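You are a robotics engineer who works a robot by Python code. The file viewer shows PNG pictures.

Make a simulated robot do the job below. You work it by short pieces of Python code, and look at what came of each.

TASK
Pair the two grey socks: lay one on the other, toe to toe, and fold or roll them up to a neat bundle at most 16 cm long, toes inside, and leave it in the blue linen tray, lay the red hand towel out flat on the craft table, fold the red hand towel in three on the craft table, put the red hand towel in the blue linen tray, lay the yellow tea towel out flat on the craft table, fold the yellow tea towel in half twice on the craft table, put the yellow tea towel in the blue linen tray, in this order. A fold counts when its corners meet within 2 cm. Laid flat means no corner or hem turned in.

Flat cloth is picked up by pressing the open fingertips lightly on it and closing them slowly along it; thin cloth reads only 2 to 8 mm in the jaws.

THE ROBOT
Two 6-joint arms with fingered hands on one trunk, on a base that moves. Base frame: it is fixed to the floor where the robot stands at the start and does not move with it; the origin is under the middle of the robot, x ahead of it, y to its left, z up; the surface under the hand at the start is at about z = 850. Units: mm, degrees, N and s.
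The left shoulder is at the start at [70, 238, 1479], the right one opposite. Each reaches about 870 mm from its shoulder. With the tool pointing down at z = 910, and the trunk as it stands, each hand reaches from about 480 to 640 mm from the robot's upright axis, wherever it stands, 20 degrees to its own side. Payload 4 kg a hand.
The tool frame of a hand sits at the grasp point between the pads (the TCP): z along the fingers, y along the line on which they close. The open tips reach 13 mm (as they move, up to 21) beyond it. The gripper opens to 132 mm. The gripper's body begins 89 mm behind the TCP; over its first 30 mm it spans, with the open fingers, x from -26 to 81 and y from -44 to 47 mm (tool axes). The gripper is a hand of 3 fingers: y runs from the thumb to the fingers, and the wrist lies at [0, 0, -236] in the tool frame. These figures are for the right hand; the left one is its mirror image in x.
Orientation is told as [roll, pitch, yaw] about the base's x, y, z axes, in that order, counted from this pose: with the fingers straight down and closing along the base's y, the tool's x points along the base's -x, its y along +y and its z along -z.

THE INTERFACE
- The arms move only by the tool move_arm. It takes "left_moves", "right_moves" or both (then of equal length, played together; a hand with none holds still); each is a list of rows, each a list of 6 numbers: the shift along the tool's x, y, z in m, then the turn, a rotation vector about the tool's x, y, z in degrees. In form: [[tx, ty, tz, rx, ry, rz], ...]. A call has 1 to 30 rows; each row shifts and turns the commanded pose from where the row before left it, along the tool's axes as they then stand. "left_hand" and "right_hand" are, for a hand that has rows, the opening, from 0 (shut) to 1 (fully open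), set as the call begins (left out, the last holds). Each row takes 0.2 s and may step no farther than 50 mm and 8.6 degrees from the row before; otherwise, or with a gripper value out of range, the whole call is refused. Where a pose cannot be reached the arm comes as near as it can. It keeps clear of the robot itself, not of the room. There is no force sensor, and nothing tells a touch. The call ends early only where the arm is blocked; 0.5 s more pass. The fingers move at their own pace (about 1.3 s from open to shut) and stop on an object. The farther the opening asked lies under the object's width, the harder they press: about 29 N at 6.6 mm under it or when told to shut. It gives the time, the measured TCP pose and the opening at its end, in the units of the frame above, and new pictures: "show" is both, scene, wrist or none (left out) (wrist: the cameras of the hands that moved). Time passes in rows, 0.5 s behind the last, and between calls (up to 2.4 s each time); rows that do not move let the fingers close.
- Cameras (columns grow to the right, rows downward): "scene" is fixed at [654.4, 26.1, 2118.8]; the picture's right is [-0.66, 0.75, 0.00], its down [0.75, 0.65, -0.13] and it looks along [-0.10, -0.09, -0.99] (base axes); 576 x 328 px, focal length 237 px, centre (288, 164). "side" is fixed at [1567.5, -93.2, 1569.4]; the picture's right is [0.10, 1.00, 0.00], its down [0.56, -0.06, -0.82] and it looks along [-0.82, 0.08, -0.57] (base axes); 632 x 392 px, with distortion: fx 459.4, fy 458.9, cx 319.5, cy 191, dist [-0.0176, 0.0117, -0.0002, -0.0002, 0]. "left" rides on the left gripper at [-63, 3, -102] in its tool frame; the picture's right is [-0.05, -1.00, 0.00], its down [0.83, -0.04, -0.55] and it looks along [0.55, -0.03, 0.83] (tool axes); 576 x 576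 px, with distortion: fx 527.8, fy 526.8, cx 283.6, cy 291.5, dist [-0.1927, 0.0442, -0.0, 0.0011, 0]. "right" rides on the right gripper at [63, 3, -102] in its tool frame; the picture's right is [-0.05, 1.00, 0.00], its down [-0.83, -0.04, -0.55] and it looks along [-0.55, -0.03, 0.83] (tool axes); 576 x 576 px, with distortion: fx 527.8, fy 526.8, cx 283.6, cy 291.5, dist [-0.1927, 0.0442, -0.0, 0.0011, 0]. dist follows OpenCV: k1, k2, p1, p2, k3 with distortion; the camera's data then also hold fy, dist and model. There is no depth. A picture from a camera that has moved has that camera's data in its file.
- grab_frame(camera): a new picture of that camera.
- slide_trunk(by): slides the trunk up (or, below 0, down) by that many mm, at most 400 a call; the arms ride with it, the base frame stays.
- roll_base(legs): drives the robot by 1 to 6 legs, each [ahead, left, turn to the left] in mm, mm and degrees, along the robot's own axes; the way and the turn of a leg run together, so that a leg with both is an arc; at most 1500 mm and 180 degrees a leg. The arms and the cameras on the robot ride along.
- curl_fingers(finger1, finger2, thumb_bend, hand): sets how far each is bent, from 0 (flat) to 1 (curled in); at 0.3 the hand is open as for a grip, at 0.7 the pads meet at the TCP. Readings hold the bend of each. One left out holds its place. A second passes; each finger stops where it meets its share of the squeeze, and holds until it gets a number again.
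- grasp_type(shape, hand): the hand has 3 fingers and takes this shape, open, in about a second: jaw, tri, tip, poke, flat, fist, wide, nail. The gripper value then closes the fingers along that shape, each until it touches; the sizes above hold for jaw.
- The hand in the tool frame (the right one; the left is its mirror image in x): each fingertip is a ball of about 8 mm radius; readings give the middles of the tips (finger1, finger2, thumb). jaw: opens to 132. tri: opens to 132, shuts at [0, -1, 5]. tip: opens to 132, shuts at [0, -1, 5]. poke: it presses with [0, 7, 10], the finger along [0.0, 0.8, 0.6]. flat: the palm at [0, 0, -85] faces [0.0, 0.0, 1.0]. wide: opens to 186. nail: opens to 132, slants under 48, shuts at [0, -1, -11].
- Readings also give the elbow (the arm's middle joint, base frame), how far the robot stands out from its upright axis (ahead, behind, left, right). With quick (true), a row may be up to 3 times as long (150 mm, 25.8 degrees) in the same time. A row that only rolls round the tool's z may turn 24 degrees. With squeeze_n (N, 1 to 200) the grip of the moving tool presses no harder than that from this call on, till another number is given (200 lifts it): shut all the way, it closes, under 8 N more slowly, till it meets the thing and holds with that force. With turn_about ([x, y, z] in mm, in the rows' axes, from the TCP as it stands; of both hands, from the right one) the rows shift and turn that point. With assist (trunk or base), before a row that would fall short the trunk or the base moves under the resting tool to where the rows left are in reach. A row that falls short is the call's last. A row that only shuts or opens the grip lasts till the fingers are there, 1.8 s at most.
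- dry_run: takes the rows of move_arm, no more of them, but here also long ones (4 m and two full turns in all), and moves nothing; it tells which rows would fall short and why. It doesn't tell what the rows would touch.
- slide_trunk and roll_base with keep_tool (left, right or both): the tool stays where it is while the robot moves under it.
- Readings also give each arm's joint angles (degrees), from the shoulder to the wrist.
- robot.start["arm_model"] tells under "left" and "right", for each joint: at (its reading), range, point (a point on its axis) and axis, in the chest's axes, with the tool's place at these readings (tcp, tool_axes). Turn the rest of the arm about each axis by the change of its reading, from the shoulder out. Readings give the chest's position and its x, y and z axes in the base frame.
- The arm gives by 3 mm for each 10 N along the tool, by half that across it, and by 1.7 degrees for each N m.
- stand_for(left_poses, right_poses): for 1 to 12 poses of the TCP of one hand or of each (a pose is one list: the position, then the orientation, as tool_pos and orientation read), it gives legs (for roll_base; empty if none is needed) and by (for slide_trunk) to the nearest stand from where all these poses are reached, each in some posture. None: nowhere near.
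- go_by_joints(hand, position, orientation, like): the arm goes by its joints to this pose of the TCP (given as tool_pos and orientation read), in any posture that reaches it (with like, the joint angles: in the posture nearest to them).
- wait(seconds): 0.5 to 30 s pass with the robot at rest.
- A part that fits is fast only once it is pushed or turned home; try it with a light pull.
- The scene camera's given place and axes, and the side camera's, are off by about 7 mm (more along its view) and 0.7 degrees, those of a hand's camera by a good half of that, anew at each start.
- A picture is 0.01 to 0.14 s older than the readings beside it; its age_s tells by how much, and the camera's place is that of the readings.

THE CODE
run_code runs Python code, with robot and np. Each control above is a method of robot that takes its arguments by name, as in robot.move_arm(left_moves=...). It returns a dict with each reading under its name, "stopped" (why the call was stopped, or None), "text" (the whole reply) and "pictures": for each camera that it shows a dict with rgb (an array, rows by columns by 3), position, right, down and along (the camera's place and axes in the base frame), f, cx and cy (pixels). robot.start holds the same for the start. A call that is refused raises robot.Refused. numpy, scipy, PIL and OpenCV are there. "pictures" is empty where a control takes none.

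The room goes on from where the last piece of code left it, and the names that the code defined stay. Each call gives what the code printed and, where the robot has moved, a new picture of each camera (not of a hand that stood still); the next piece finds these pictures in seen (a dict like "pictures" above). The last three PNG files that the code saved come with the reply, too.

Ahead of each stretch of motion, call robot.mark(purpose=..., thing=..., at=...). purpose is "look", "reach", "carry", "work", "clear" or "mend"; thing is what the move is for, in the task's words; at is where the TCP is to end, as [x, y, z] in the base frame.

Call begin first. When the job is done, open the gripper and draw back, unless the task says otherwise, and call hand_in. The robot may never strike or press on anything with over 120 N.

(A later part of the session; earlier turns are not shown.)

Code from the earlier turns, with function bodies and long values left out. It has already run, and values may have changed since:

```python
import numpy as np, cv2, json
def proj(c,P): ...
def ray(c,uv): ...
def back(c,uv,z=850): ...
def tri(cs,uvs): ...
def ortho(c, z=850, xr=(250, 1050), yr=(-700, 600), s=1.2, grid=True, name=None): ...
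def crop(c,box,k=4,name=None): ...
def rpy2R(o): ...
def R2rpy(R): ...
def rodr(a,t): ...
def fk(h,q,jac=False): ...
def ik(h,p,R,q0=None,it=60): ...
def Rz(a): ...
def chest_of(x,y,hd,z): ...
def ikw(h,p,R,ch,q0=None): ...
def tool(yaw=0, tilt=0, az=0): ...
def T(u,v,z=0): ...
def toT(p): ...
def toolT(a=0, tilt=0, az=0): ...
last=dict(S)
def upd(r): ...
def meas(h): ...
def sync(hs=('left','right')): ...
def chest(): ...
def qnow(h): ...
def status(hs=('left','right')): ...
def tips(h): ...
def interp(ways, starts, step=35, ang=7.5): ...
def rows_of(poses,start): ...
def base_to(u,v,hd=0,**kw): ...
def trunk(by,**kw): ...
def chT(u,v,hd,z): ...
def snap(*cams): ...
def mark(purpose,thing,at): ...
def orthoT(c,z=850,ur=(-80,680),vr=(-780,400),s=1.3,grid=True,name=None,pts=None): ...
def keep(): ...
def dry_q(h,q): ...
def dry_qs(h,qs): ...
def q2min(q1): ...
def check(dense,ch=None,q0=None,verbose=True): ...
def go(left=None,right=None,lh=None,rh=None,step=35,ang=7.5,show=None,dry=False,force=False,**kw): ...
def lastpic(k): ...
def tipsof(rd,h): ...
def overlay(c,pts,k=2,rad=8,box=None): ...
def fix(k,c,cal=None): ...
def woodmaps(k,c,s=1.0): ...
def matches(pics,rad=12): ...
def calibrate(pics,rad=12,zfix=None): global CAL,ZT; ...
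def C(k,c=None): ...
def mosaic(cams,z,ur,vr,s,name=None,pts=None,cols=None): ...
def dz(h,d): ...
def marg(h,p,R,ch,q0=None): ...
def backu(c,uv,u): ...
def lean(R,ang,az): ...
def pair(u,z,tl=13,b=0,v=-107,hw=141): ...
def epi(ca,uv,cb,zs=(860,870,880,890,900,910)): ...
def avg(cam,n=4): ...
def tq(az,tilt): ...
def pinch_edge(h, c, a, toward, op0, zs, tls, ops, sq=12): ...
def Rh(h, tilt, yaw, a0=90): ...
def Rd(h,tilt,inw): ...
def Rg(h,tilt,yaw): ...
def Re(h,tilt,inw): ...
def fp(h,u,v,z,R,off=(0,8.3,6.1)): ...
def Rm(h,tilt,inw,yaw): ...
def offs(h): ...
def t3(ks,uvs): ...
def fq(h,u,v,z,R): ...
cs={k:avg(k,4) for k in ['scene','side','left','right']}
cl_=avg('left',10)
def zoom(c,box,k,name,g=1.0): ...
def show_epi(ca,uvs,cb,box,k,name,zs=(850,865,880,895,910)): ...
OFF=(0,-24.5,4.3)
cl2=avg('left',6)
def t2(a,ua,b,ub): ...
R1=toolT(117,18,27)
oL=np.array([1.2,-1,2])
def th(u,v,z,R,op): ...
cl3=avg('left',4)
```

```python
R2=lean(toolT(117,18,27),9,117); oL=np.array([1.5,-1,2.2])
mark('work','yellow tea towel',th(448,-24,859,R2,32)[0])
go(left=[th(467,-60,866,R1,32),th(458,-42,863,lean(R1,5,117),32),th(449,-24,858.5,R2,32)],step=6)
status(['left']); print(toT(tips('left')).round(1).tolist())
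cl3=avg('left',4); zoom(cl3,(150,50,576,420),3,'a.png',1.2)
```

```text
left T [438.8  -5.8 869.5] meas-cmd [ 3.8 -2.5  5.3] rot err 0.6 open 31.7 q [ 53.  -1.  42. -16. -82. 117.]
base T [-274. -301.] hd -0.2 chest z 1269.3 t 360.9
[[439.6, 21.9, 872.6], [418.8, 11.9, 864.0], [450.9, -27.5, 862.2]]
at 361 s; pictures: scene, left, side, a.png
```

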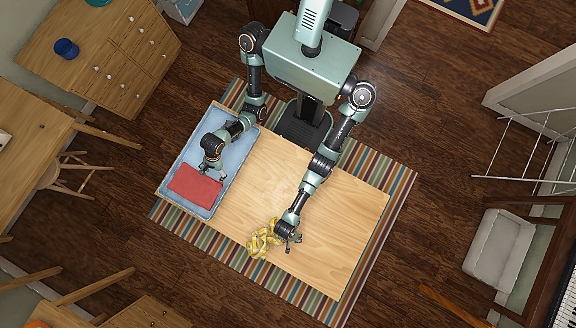

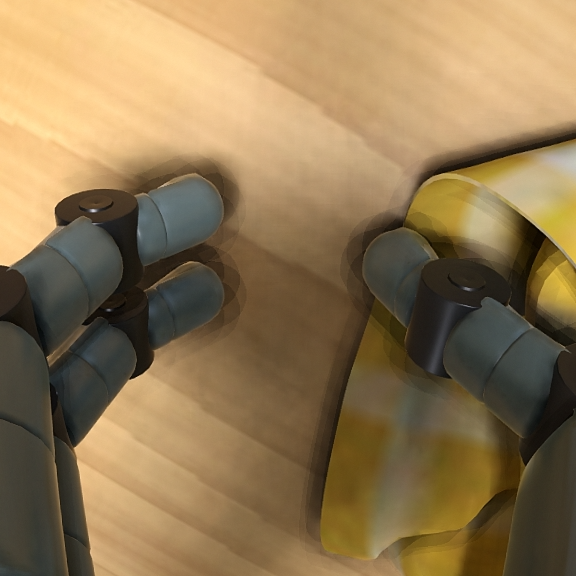

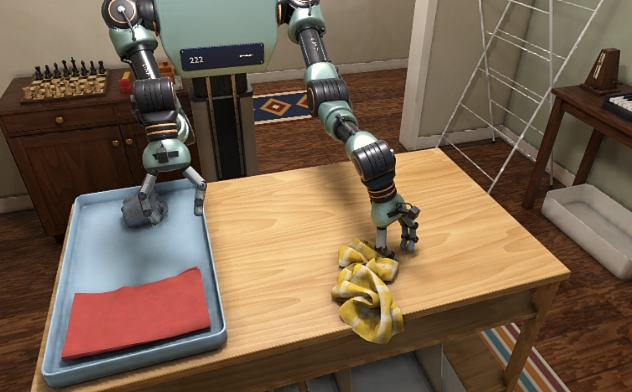

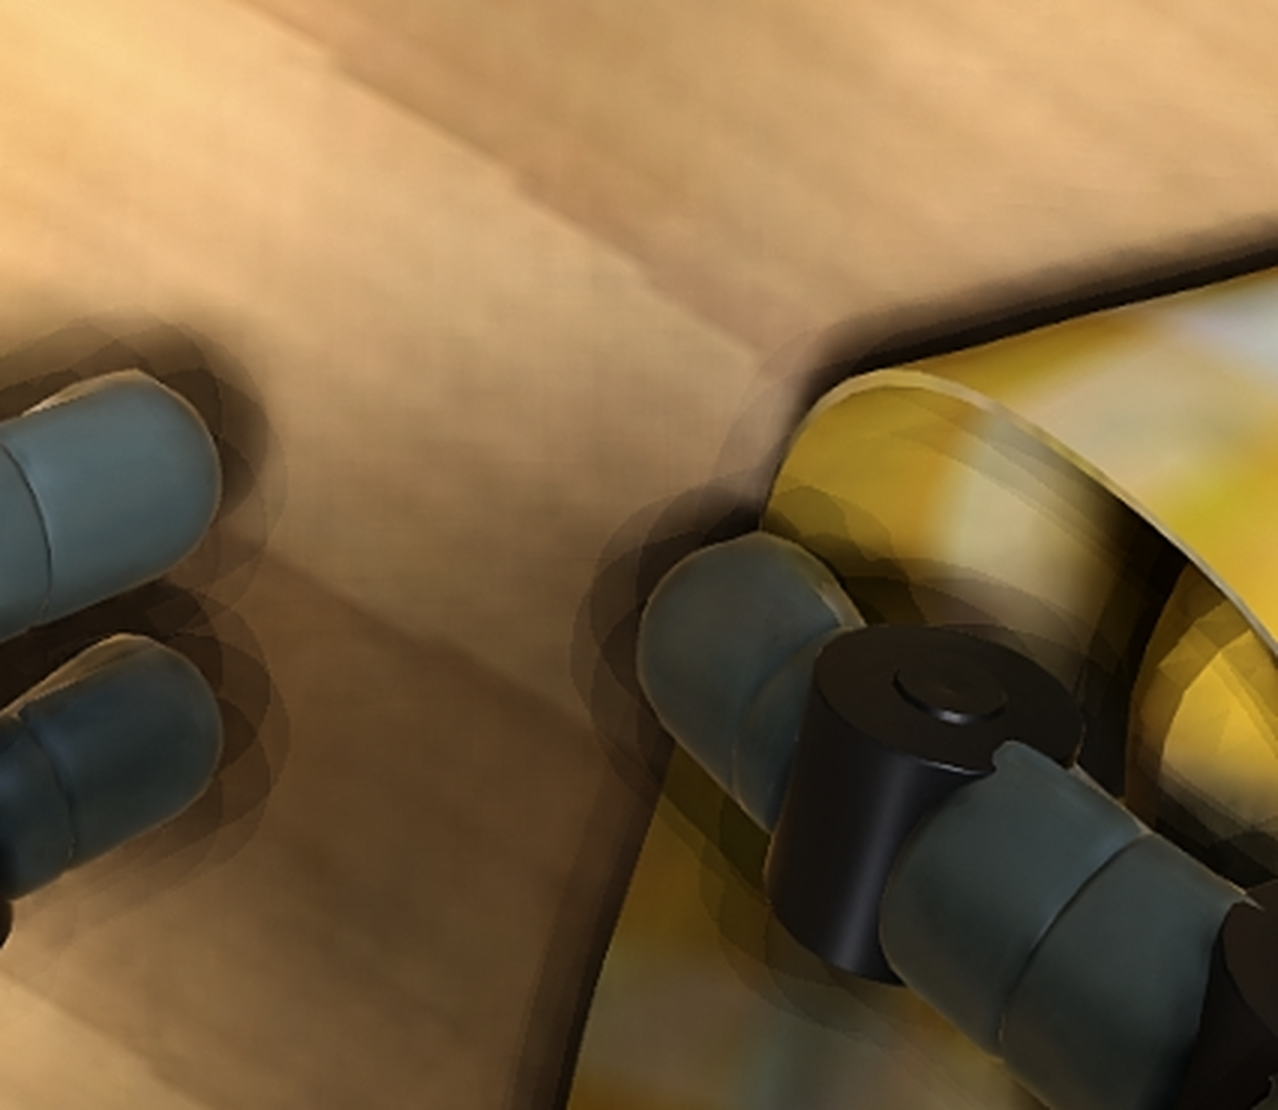

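```python
mark('reach','yellow tea towel',th(458,-45,885,R1,32)[0])
go(left=[th(447,-24,875,R2,32),th(452,-42,893,R1,32)],step=10)
status(['left']); print(toT(tips('left')).round(1).tolist())
cl4=avg('left',4); zoom(cl4,(150,50,576,420),3,'a.png',1.2)
```

```text
left T [438.4 -20.3 895.3] meas-cmd [ 0.3 -0.4  0.4] rot err 0.2 open 31.0 q [ 49.   1.  54.  -8. -87. 116.]
base T [-274. -301.] hd -0.2 chest z 1269.9 t 362.3
[[439.1, 7.7, 894.6], [418.8, -3.5, 886.3], [451.2, -41.9, 891.0]]
at 362 s; pictures: scene, left, side, a.png
```

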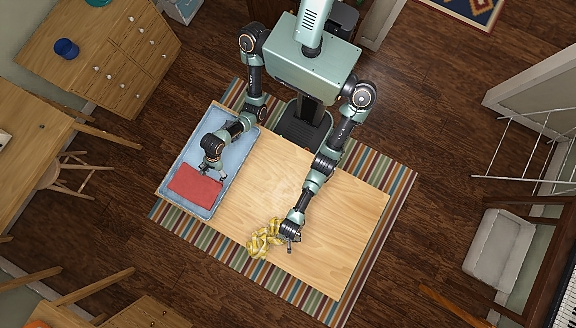

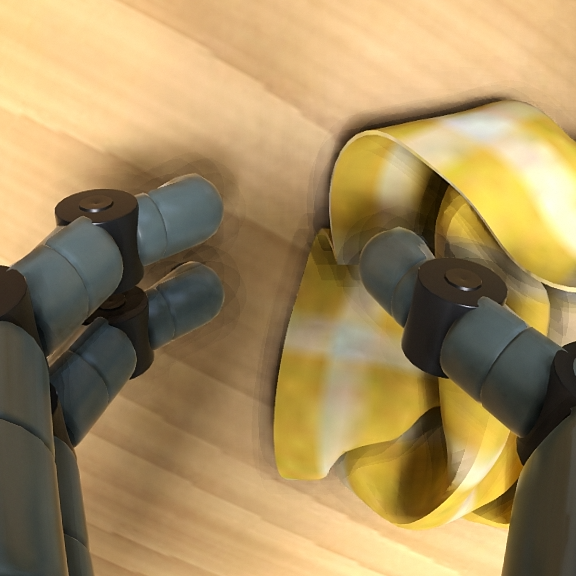

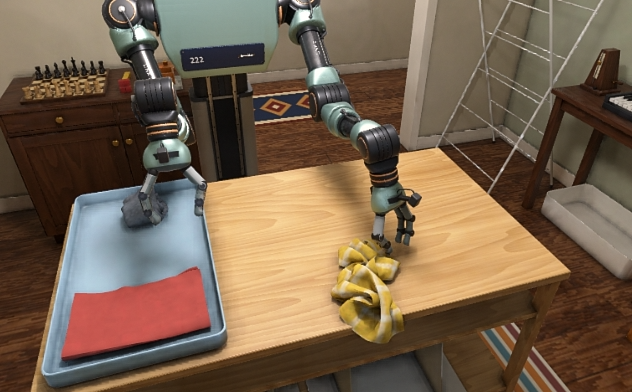

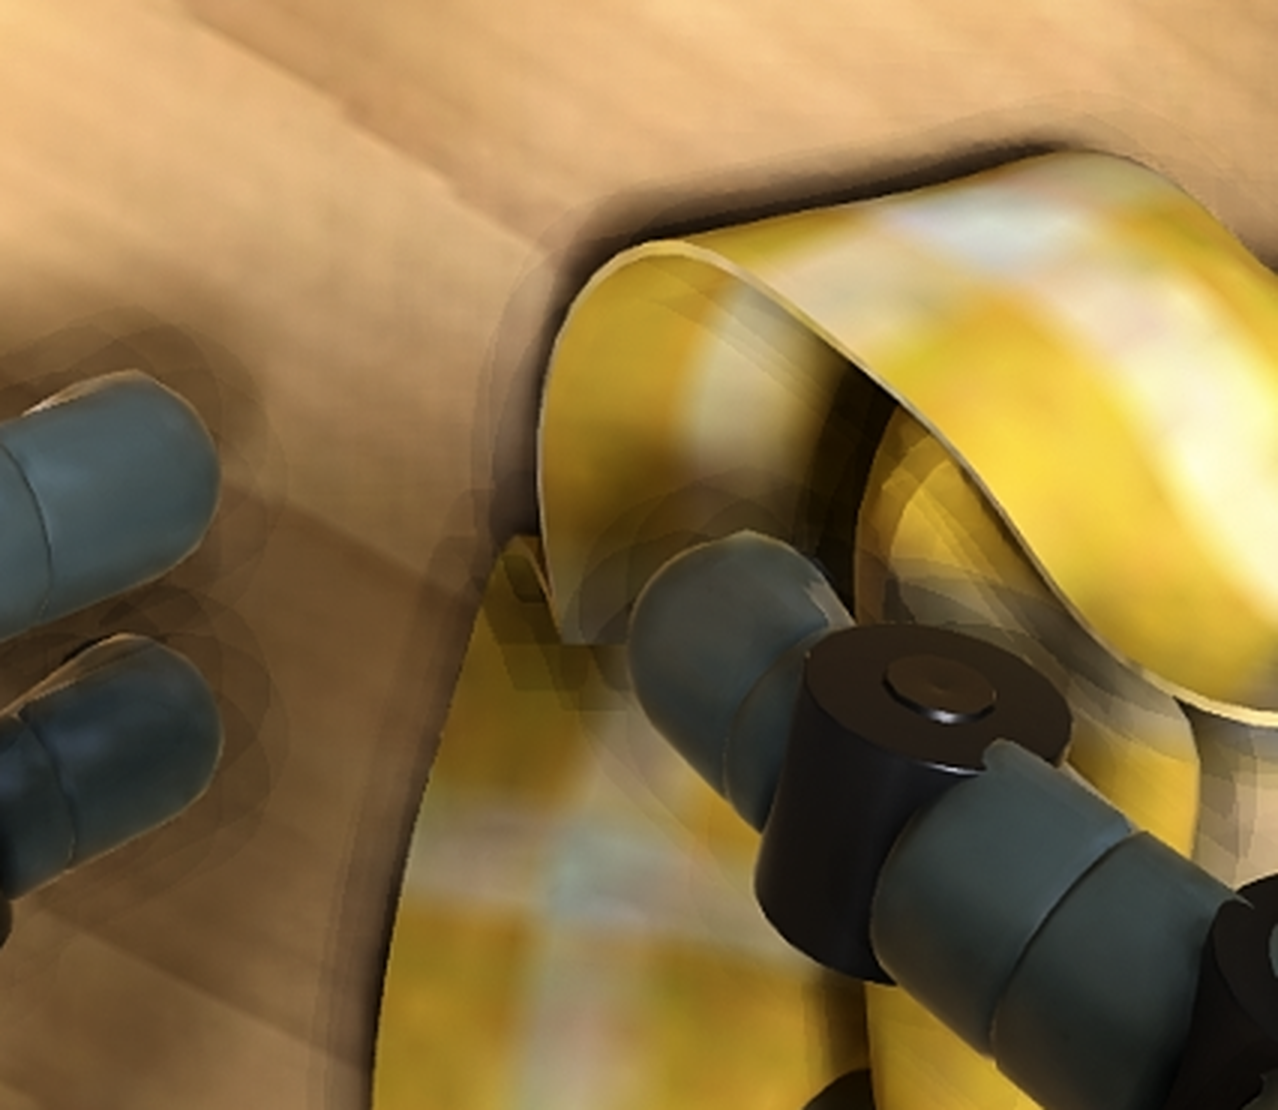

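```python
for nm,uv in dict(C1=(337,264),hem=(330,200),hem2=(334,165),apex=(368,131),low=(322,229),ridge=(435,235),arch=(420,160)).items():
    print(nm,[toT(back(cl4,uv,z)).round(0).tolist()[0] for z in (855,865,875)])
print(t2(cl3,(440,174),cl4,(368,131)))
cs['side']=avg('side',8)
show_epi(cl4,[(337,264),(330,200),(368,131),(420,160),(435,235)],cs['side'],(335,228,425,300),13,'s.png',zs=(850,860,870,880,890))
```

```text
C1 [[440.0, -38.0, 855.0], [441.0, -36.0, 865.0], [442.0, -34.0, 875.0]]
hem [[455.0, -26.0, 855.0], [456.0, -25.0, 865.0], [456.0, -23.0, 875.0]]
hem2 [[465.0, -22.0, 855.0], [465.0, -21.0, 865.0], [465.0, -20.0, 875.0]]
apex [[479.0, -26.0, 855.0], [478.0, -24.0, 865.0], [477.0, -23.0, 875.0]]
low [[447.0, -29.0, 855.0], [448.0, -27.0, 865.0], [449.0, -26.0, 875.0]]
ridge [[463.0, -60.0, 855.0], [463.0, -57.0, 865.0], [463.0, -53.0, 875.0]]
arch [[480.0, -44.0, 855.0], [478.0, -41.0, 865.0], [477.0, -39.0, 875.0]]
(array([473.9, -19.1, 900.4]), [0.2, 0.2])
at 362 s; pictures: s.png
```

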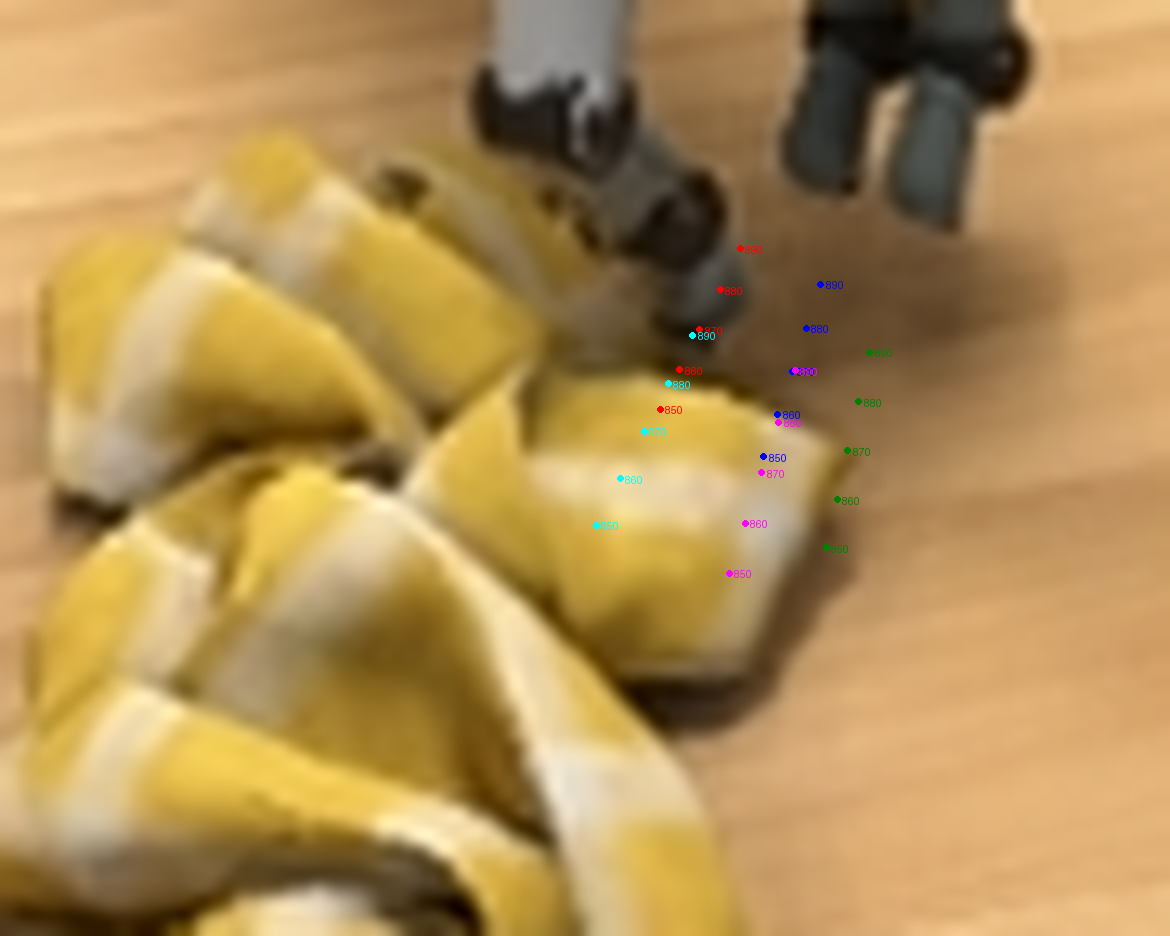

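```python
R1=toolT(117,15,27); oL=np.array([1,-0.7,1.8])
go(left=[th(462,-44,888,R1,32),th(465.5,-47,874,R1,32),th(465.5,-47,861.5,R1,32)],step=7)
status(['left']); print(toT(tips('left')).round(1).tolist())
cl5=avg('left',4); zoom(cl5,(150,50,576,420),3,'a.png',1.2)
```

```text
left T [454.5 -25.4 868.6] meas-cmd [ 2.1 -0.   4.7] rot err 0.4 open 31.2 q [ 57.   1.  35.  -7. -78. 117.]
base T [-274. -301.] hd -0.2 chest z 1269.7 t 364.2
[[455.1, 2.5, 867.4], [434.7, -8.9, 860.7], [467.1, -47.2, 864.2]]
at 364 s; pictures: scene, left, side, a.png
```

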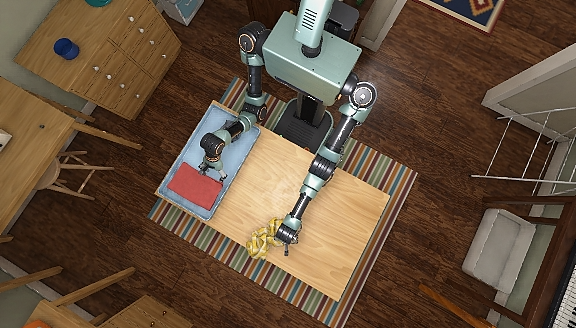

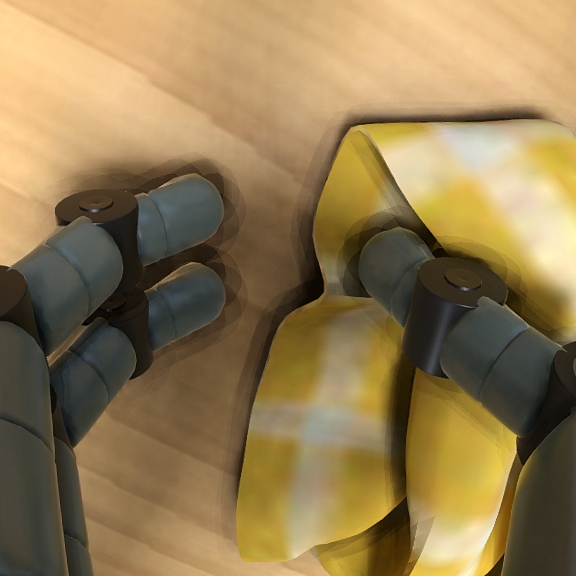

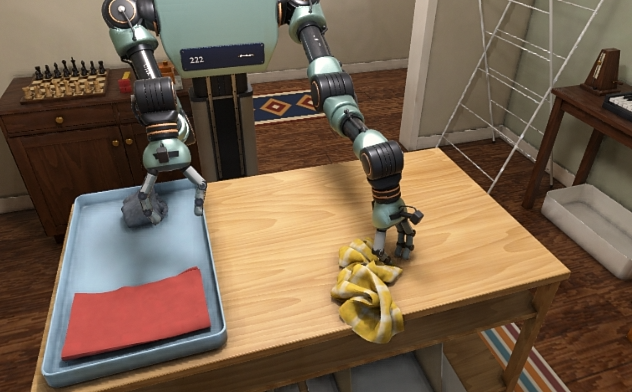

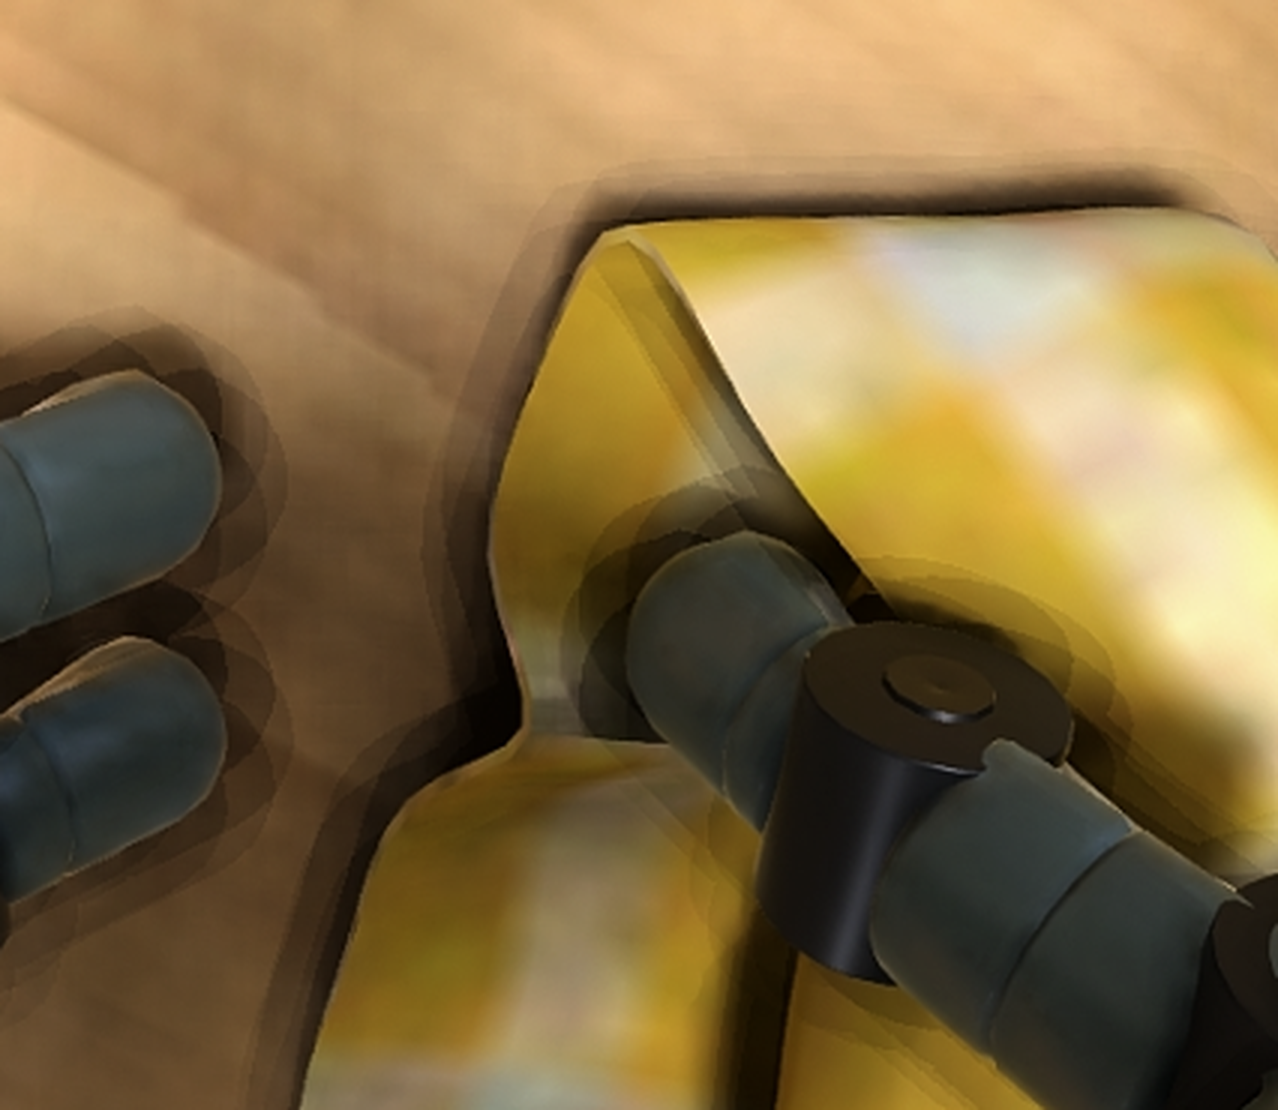

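```python
for op,ln in ((19,2),(8,4),(0,4)):
    Rr=lean(R1,ln,-63)
    go(left=[th(465.5,-47,861.5,Rr,max(op,3))],lh=op/131,squeeze_n=14)
    print(last['left_opening'],toT(tips('left')).round(1).tolist(),offs('left').round(1))
mark('work','yellow tea towel',T(420,-25,930))
go(left=[th(465,-46,866,Rr,3),th(463,-44,873,Rr,3),th(430,-25,925,toolT(110,22,15),3)],step=14)
print(last['left_opening'],toT(tips('left')).round(1).tolist(),offs('left').round(1))
cl6=avg('left',4); zoom(cl6,(100,100,476,476),3,'a.png',1.2)
```

```text
21.3 [[461.6, -9.4, 867.6], [439.9, -17.7, 860.4], [468.2, -48.2, 864.7]] [ 2.7 -0.4  5.9]
11.8 [[467.4, -25.0, 865.6], [445.1, -32.0, 858.8], [461.4, -39.9, 866.0]] [ 2.2 -0.5  2. ]
4.8 [[470.1, -29.6, 866.1], [446.8, -34.9, 859.3], [462.7, -41.7, 866.2]] [ 2.4 -1.   2.7]
0.8 [[433.9, -6.6, 927.1], [412.3, -9.4, 917.2], [426.3, -17.9, 924.6]] [ 0.1  0.5 -0.9]
at 368 s; pictures: scene, left, side, a.png
```

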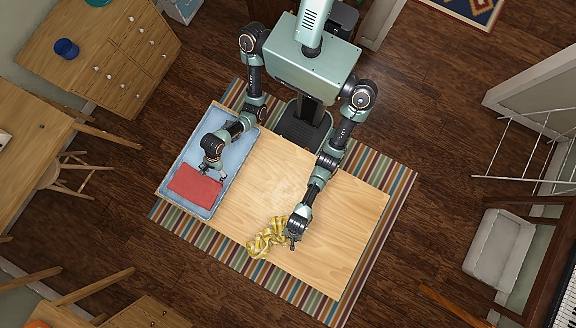

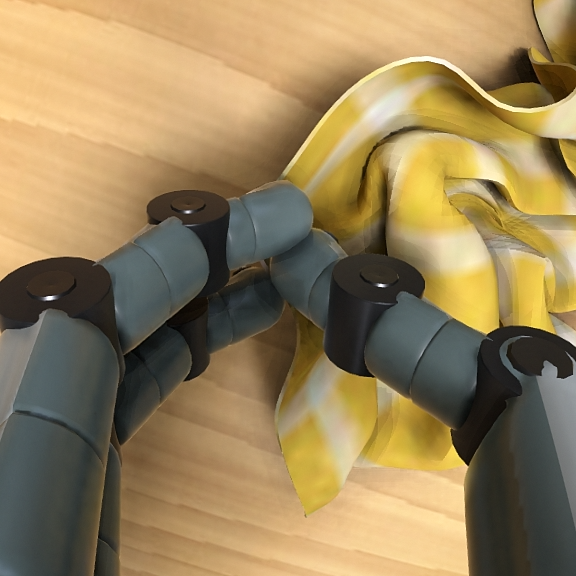

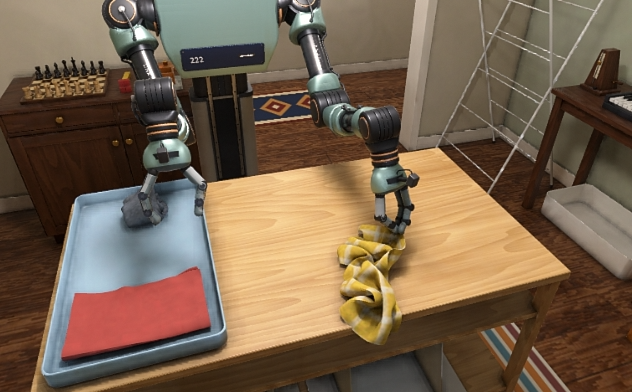

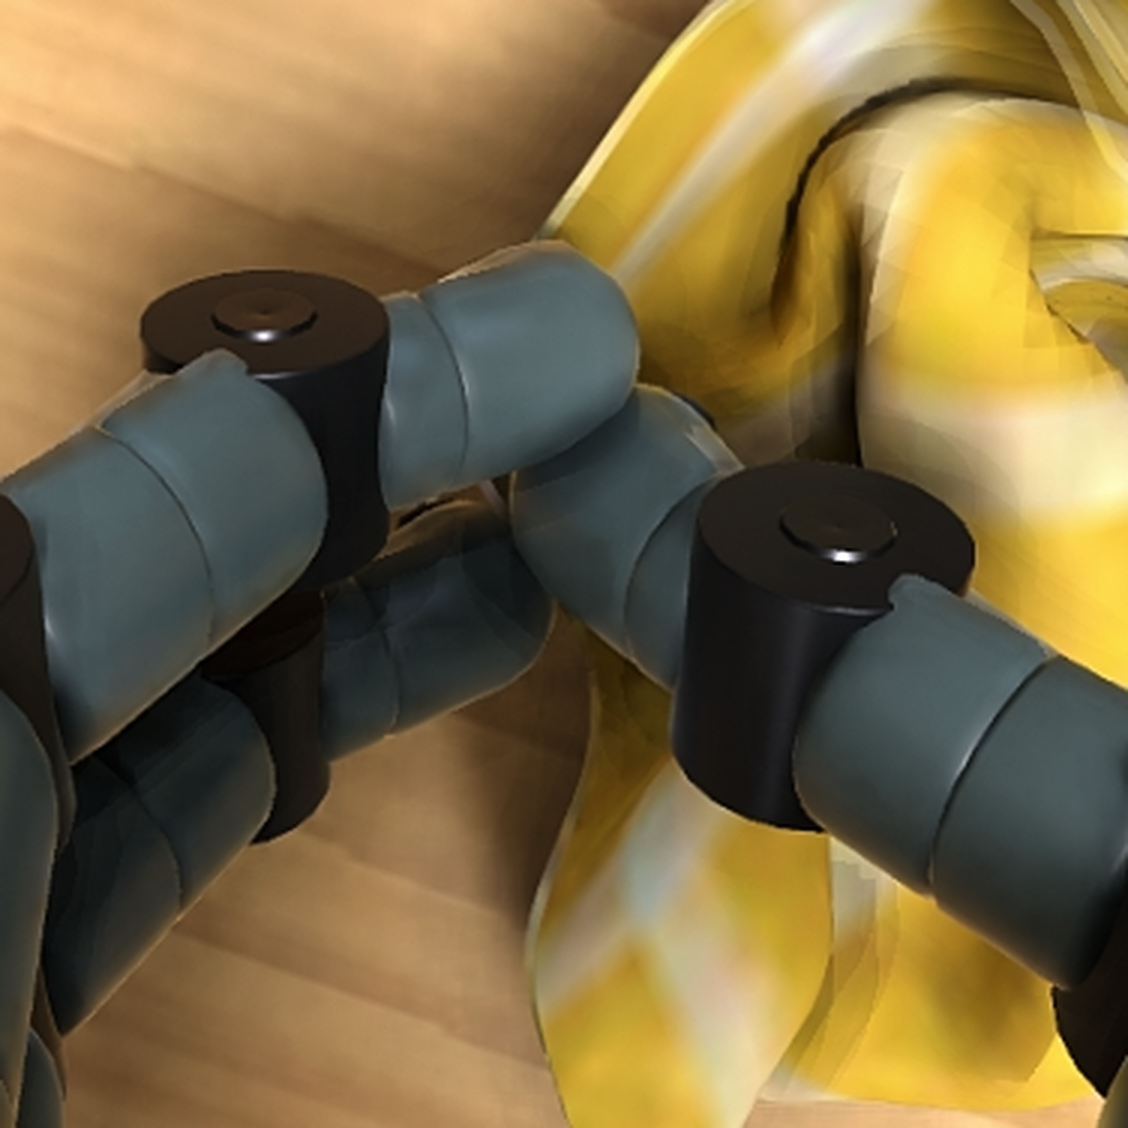

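```python
mark('work','yellow tea towel',T(350,-20,1120))
go(left=[(T(380,-15,1010),toolT(100,28,8)),(T(350,-20,1120),toolT(90,36,0))],step=18)
status(['left'])
cs={k:avg(k,4) for k in ['side','left']}
crop(cs['side'],(300,80,460,340),4,'s.png')
```

```text
left T [ 351.   -23.  1121.5] meas-cmd [ 1.6 -2.8  1.5] rot err 0.5 open 0.7 q [  42.    9.  109.   10. -114.   93.]
base T [-274. -301.] hd -0.2 chest z 1268.6 t 371.3
at 371 s; pictures: scene, left, side, s.png
```

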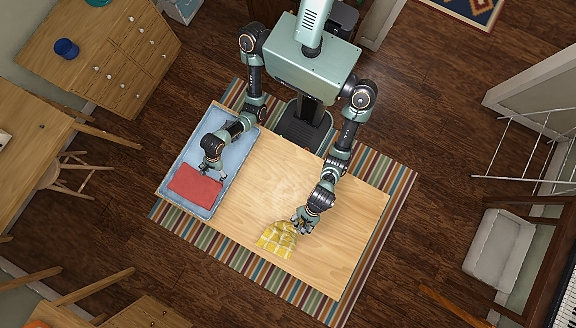

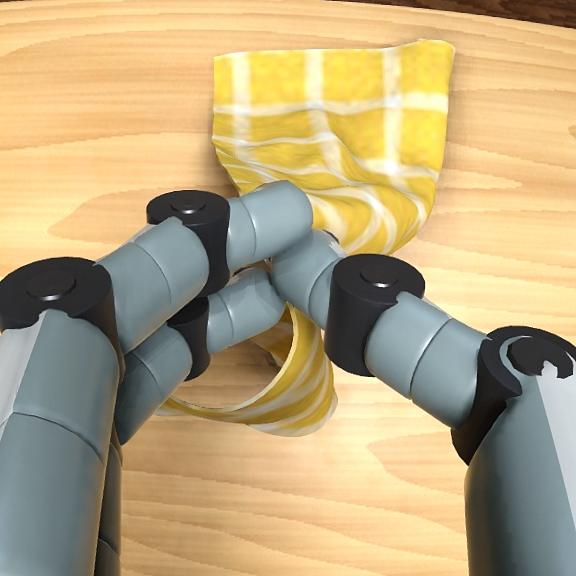

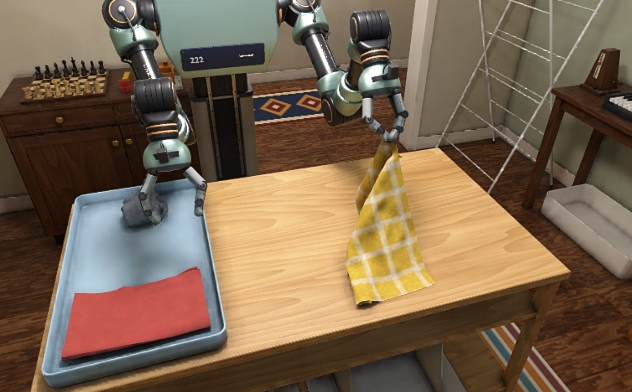

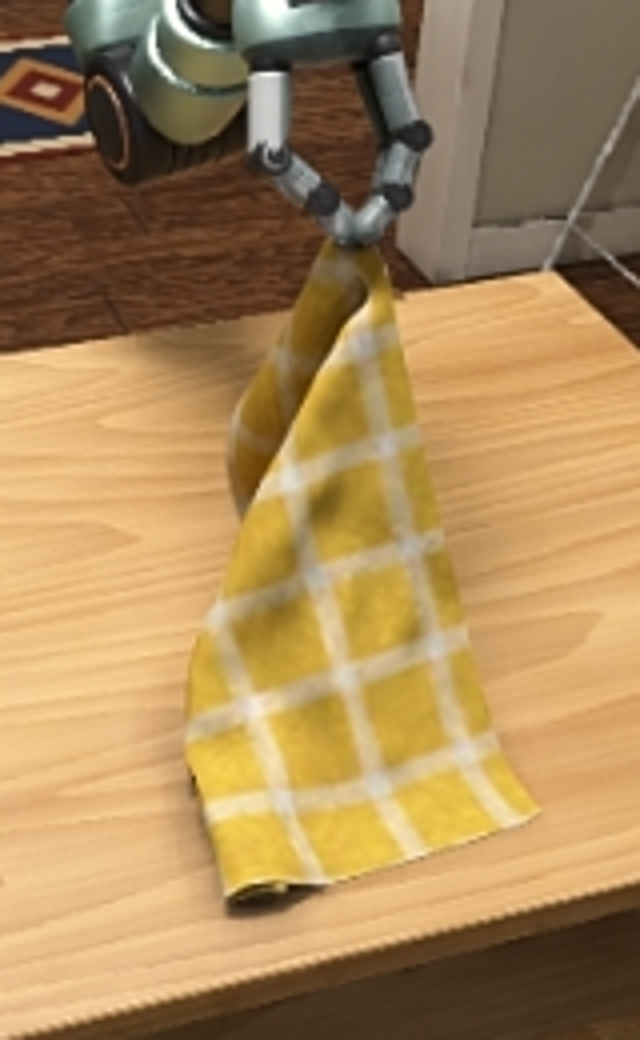

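```python
cs={k:avg(k,6) for k in ['side','left','scene']}
print('A',t3(['side','left'],[(434.3,283),(215,55)]),'fold',t3(['side','left'],[(356.5,304),(455,44)]))
for uv in [(160,408),(230,408),(300,434),(338,400)]:
    print(uv,[toT(back(cs['left'],uv,z)).round(0).tolist()[0] for z in (850,900,950,1000)])
show_epi(cs['left'],[(160,408),(230,408),(300,434),(338,400)],cs['side'],(320,120,450,320),5,'s.png',zs=(850,900,950,1000,1050))
zoom(cs['left'],(120,260,380,460),4,'a.png',1.2)
crop(cs['scene'],(240,190,340,270),10,'m.png')
```

```text
A (array([540.4,  30.4, 850.9]), [0.4, 0.4]) fold (array([ 557.1, -156.8,  863.3]), [0.8, 0.8])
(160, 408) [[267.0, 58.0, 850.0], [277.0, 48.0, 900.0], [286.0, 38.0, 950.0], [296.0, 28.0, 1000.0]]
(230, 408) [[269.0, 6.0, 850.0], [279.0, 3.0, 900.0], [288.0, -1.0, 950.0], [297.0, -4.0, 1000.0]]
(300, 434) [[252.0, -47.0, 850.0], [263.0, -43.0, 900.0], [275.0, -40.0, 950.0], [286.0, -36.0, 1000.0]]
(338, 400) [[278.0, -74.0, 850.0], [286.0, -67.0, 900.0], [294.0, -60.0, 950.0], [303.0, -53.0, 1000.0]]
at 374 s; pictures: s.png, a.png, m.png
```

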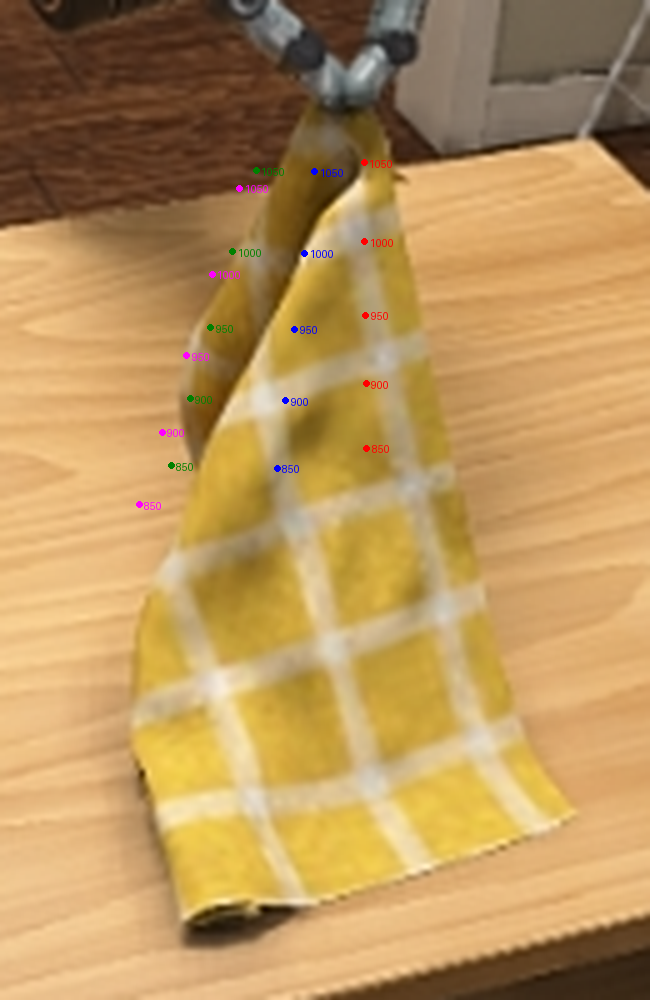

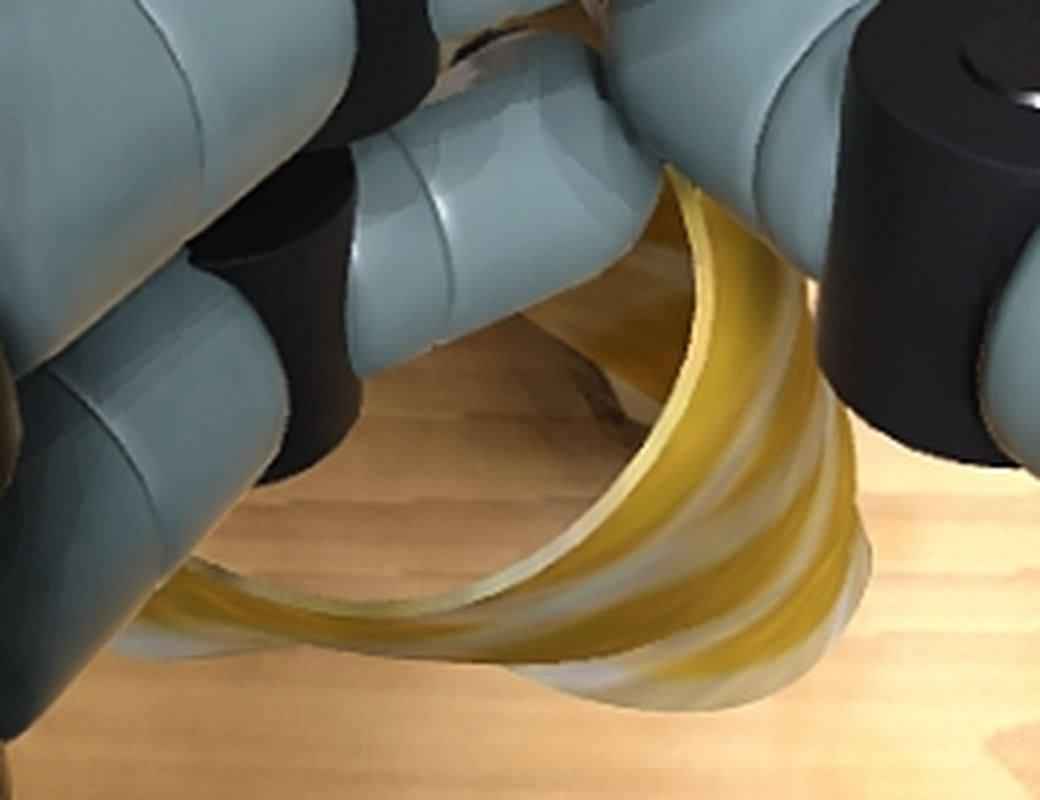

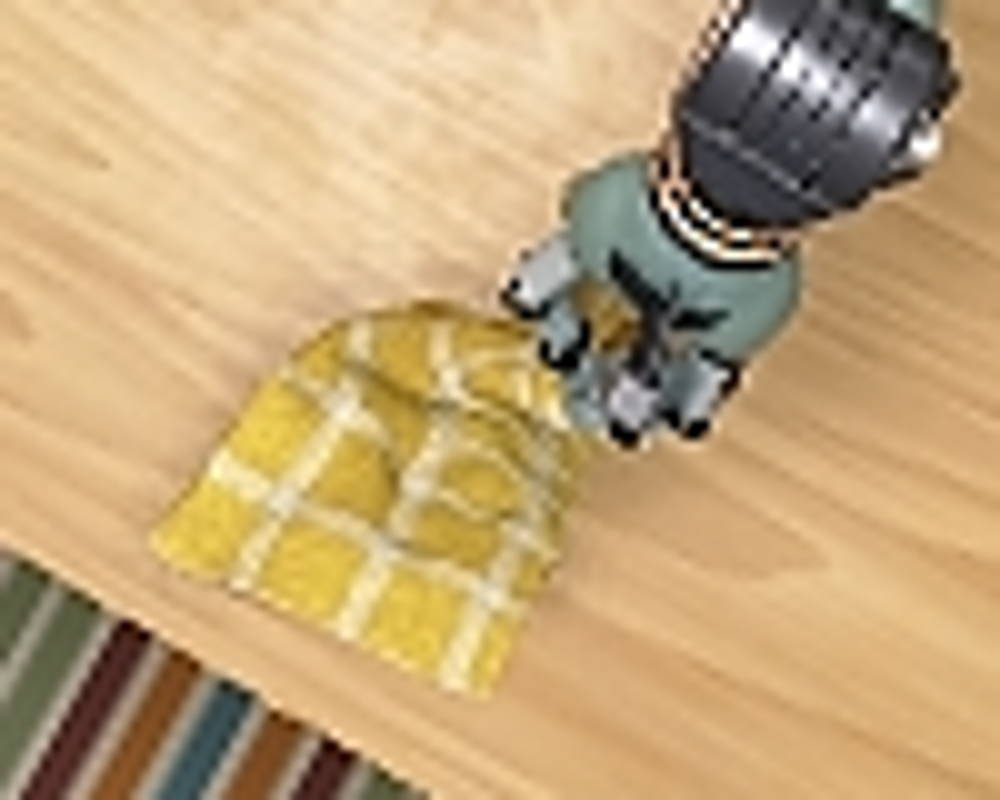

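```python
mark('work','yellow tea towel',T(350,-23,1330))
trunk(205); status()
cs={k:avg(k,4) for k in ['side','left','scene']}
crop(cs['side'],(300,0,480,320),3,'s.png')
```

```text
left T [ 352.8  -22.  1325.5] meas-cmd [0. 0. 0.] rot err 0.0 open 0.3 q [  42.    9.  109.   10. -114.   93.]
right T [ 352.4 -472.3 1214.9] meas-cmd [0. 0. 0.] rot err 0.0 open 65.9 q [  31.  -13.  104.  -13. -104.   86.]
base T [-274. -301.] hd -0.2 chest z 1473.2 t 376.7
at 377 s; pictures: scene, right, left, side, s.png
```

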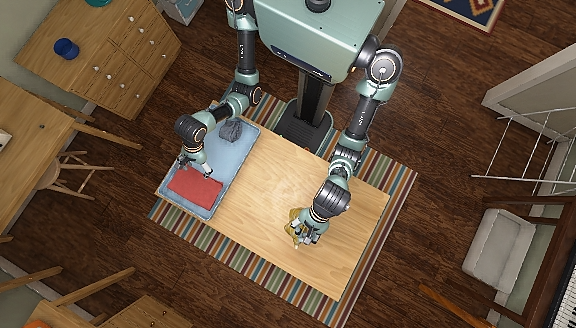

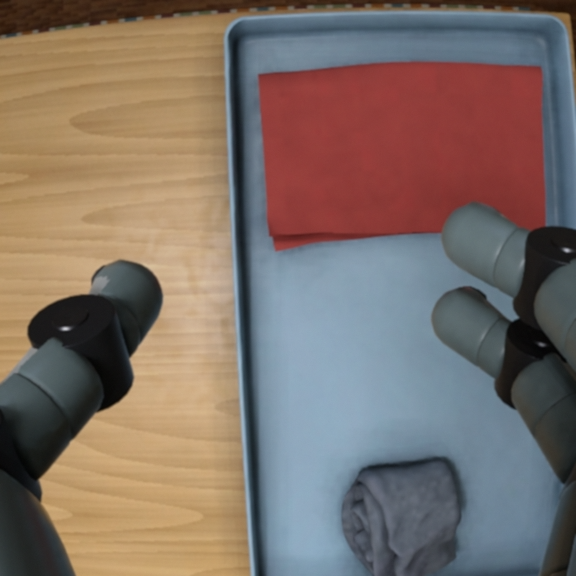

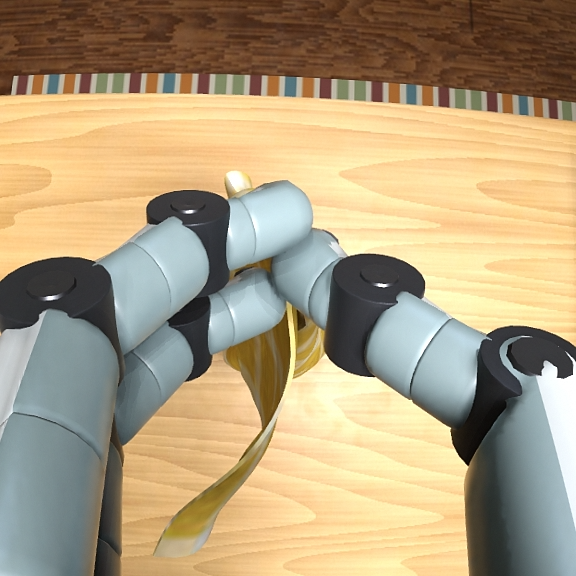

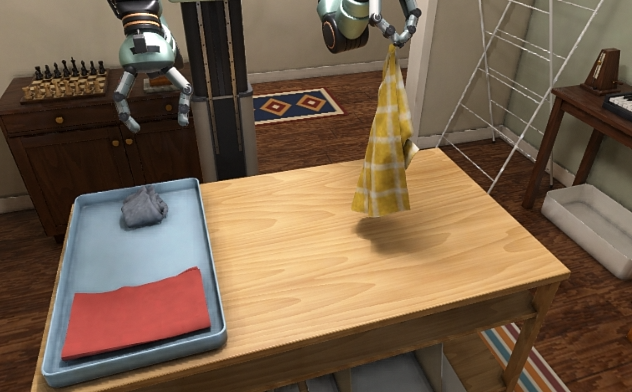

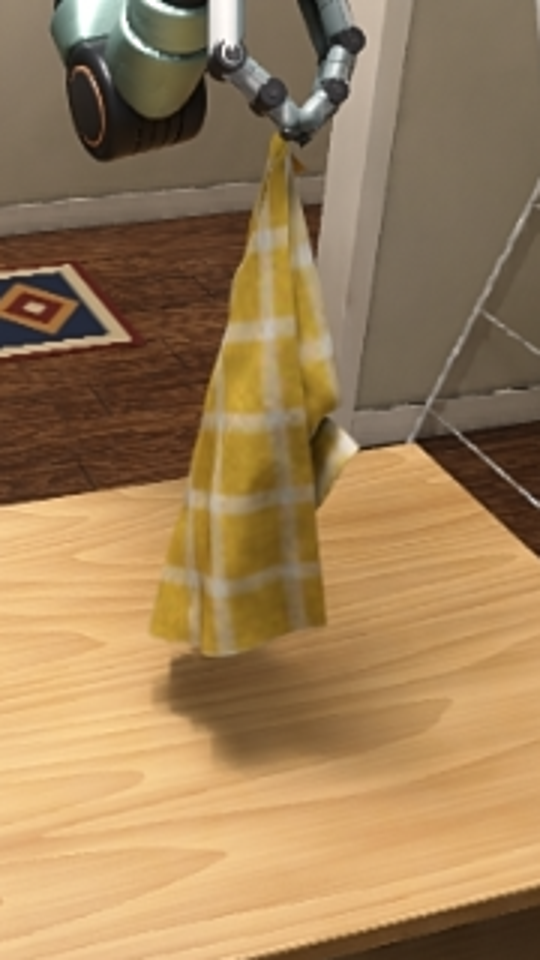

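```python
upd(robot.wait(seconds=1.5))
cs={k:avg(k,3) for k in ['side','left','scene']}
crop(cs['side'],(330,30,450,240),5,'s.png')
zoom(cs['left'],(100,300,380,576),3,'a.png',1.2)
```

```text
at 381 s; pictures: scene, side, s.png, a.png
```

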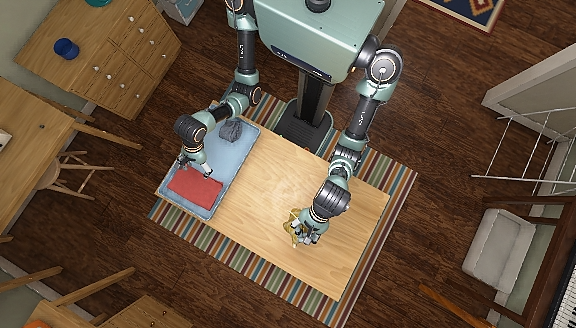

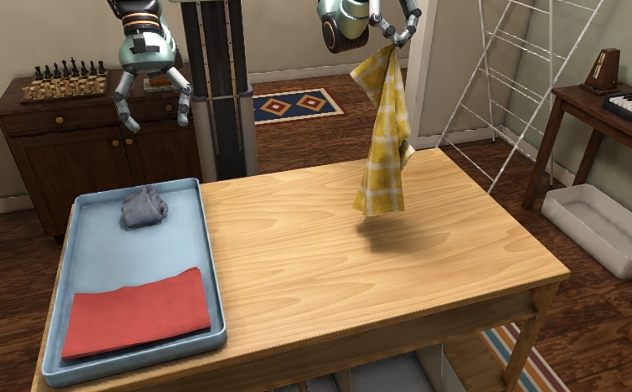

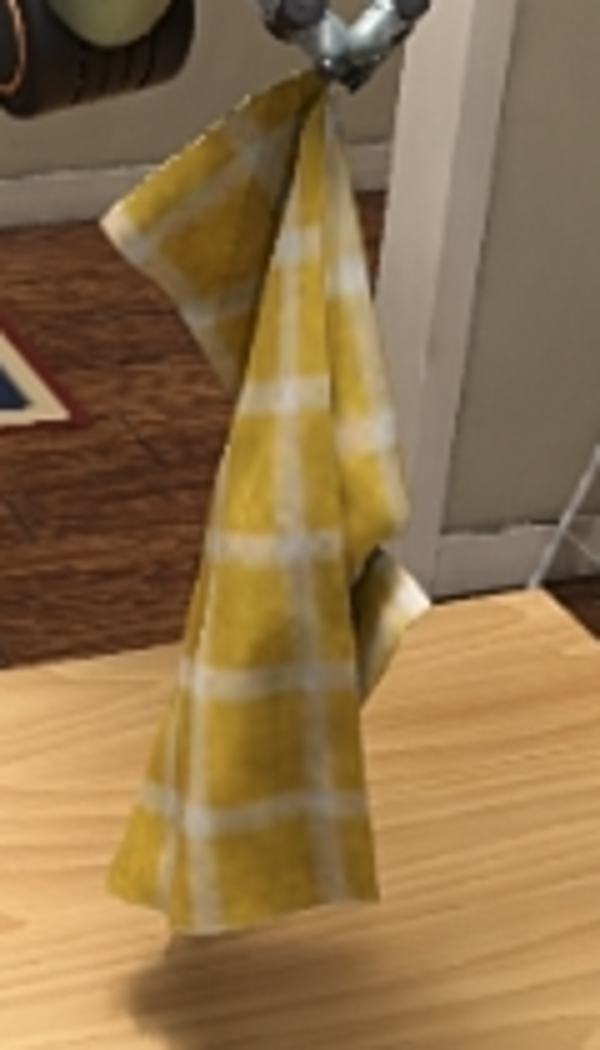

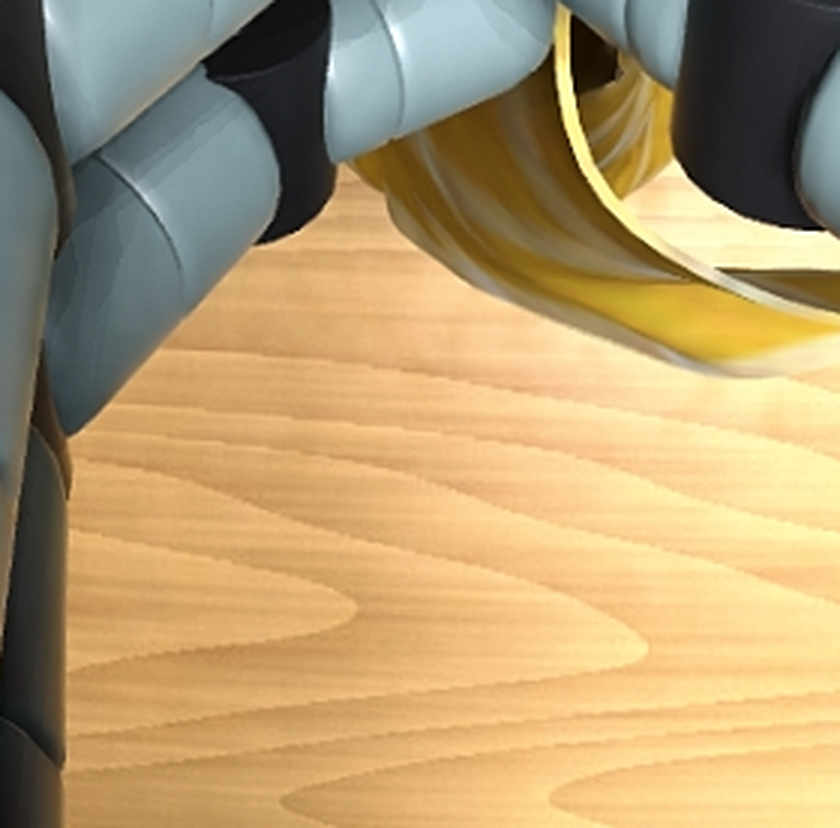

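```python
cs={k:avg(k,5) for k in ['side','left','scene']}
zoom(cs['left'],(200,230,576,576),3,'a.png',1.2)
show_epi(cs['side'],[(350.3,73.5),(416,150.5),(372,106)],cs['scene'],(260,185,350,275),10,'m.png',zs=(1000,1100,1150,1200,1250,1300))
for uv in [(350.3,73.5),(416,150.5)]:
    for z in (1050,1100,1150,1200,1230,1260,1290): 
        p=back(cs['side'],uv,z); print(uv,toT(p).round(0).tolist(),proj(cs['left'],p).round(0).tolist())
```

```text
(350.3, 73.5) [[-210.0, 105.0, 1050.0]] [[nan, nan]]
(350.3, 73.5) [[-81.0, 55.0, 1100.0]] [[nan, nan]]
(350.3, 73.5) [[49.0, 5.0, 1150.0]] [[217.0, 763.0]]
(350.3, 73.5) [[179.0, -45.0, 1200.0]] [[311.0, 640.0]]
(350.3, 73.5) [[256.0, -75.0, 1230.0]] [[395.0, 518.0]]
(350.3, 73.5) [[334.0, -106.0, 1260.0]] [[504.0, 341.0]]
(350.3, 73.5) [[412.0, -136.0, 1290.0]] [[621.0, 117.0]]
(416, 150.5) [[314.0, 75.0, 1050.0]] [[143.0, 344.0]]
(416, 150.5) [[393.0, 27.0, 1100.0]] [[201.0, 231.0]]
(416, 150.5) [[473.0, -20.0, 1150.0]] [[279.0, 88.0]]
(416, 150.5) [[552.0, -67.0, 1200.0]] [[374.0, -77.0]]
(416, 150.5) [[600.0, -95.0, 1230.0]] [[nan, nan]]
(416, 150.5) [[647.0, -124.0, 1260.0]] [[nan, nan]]
(416, 150.5) [[695.0, -152.0, 1290.0]] [[nan, nan]]
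at 383 s; pictures: a.png, m.png
```

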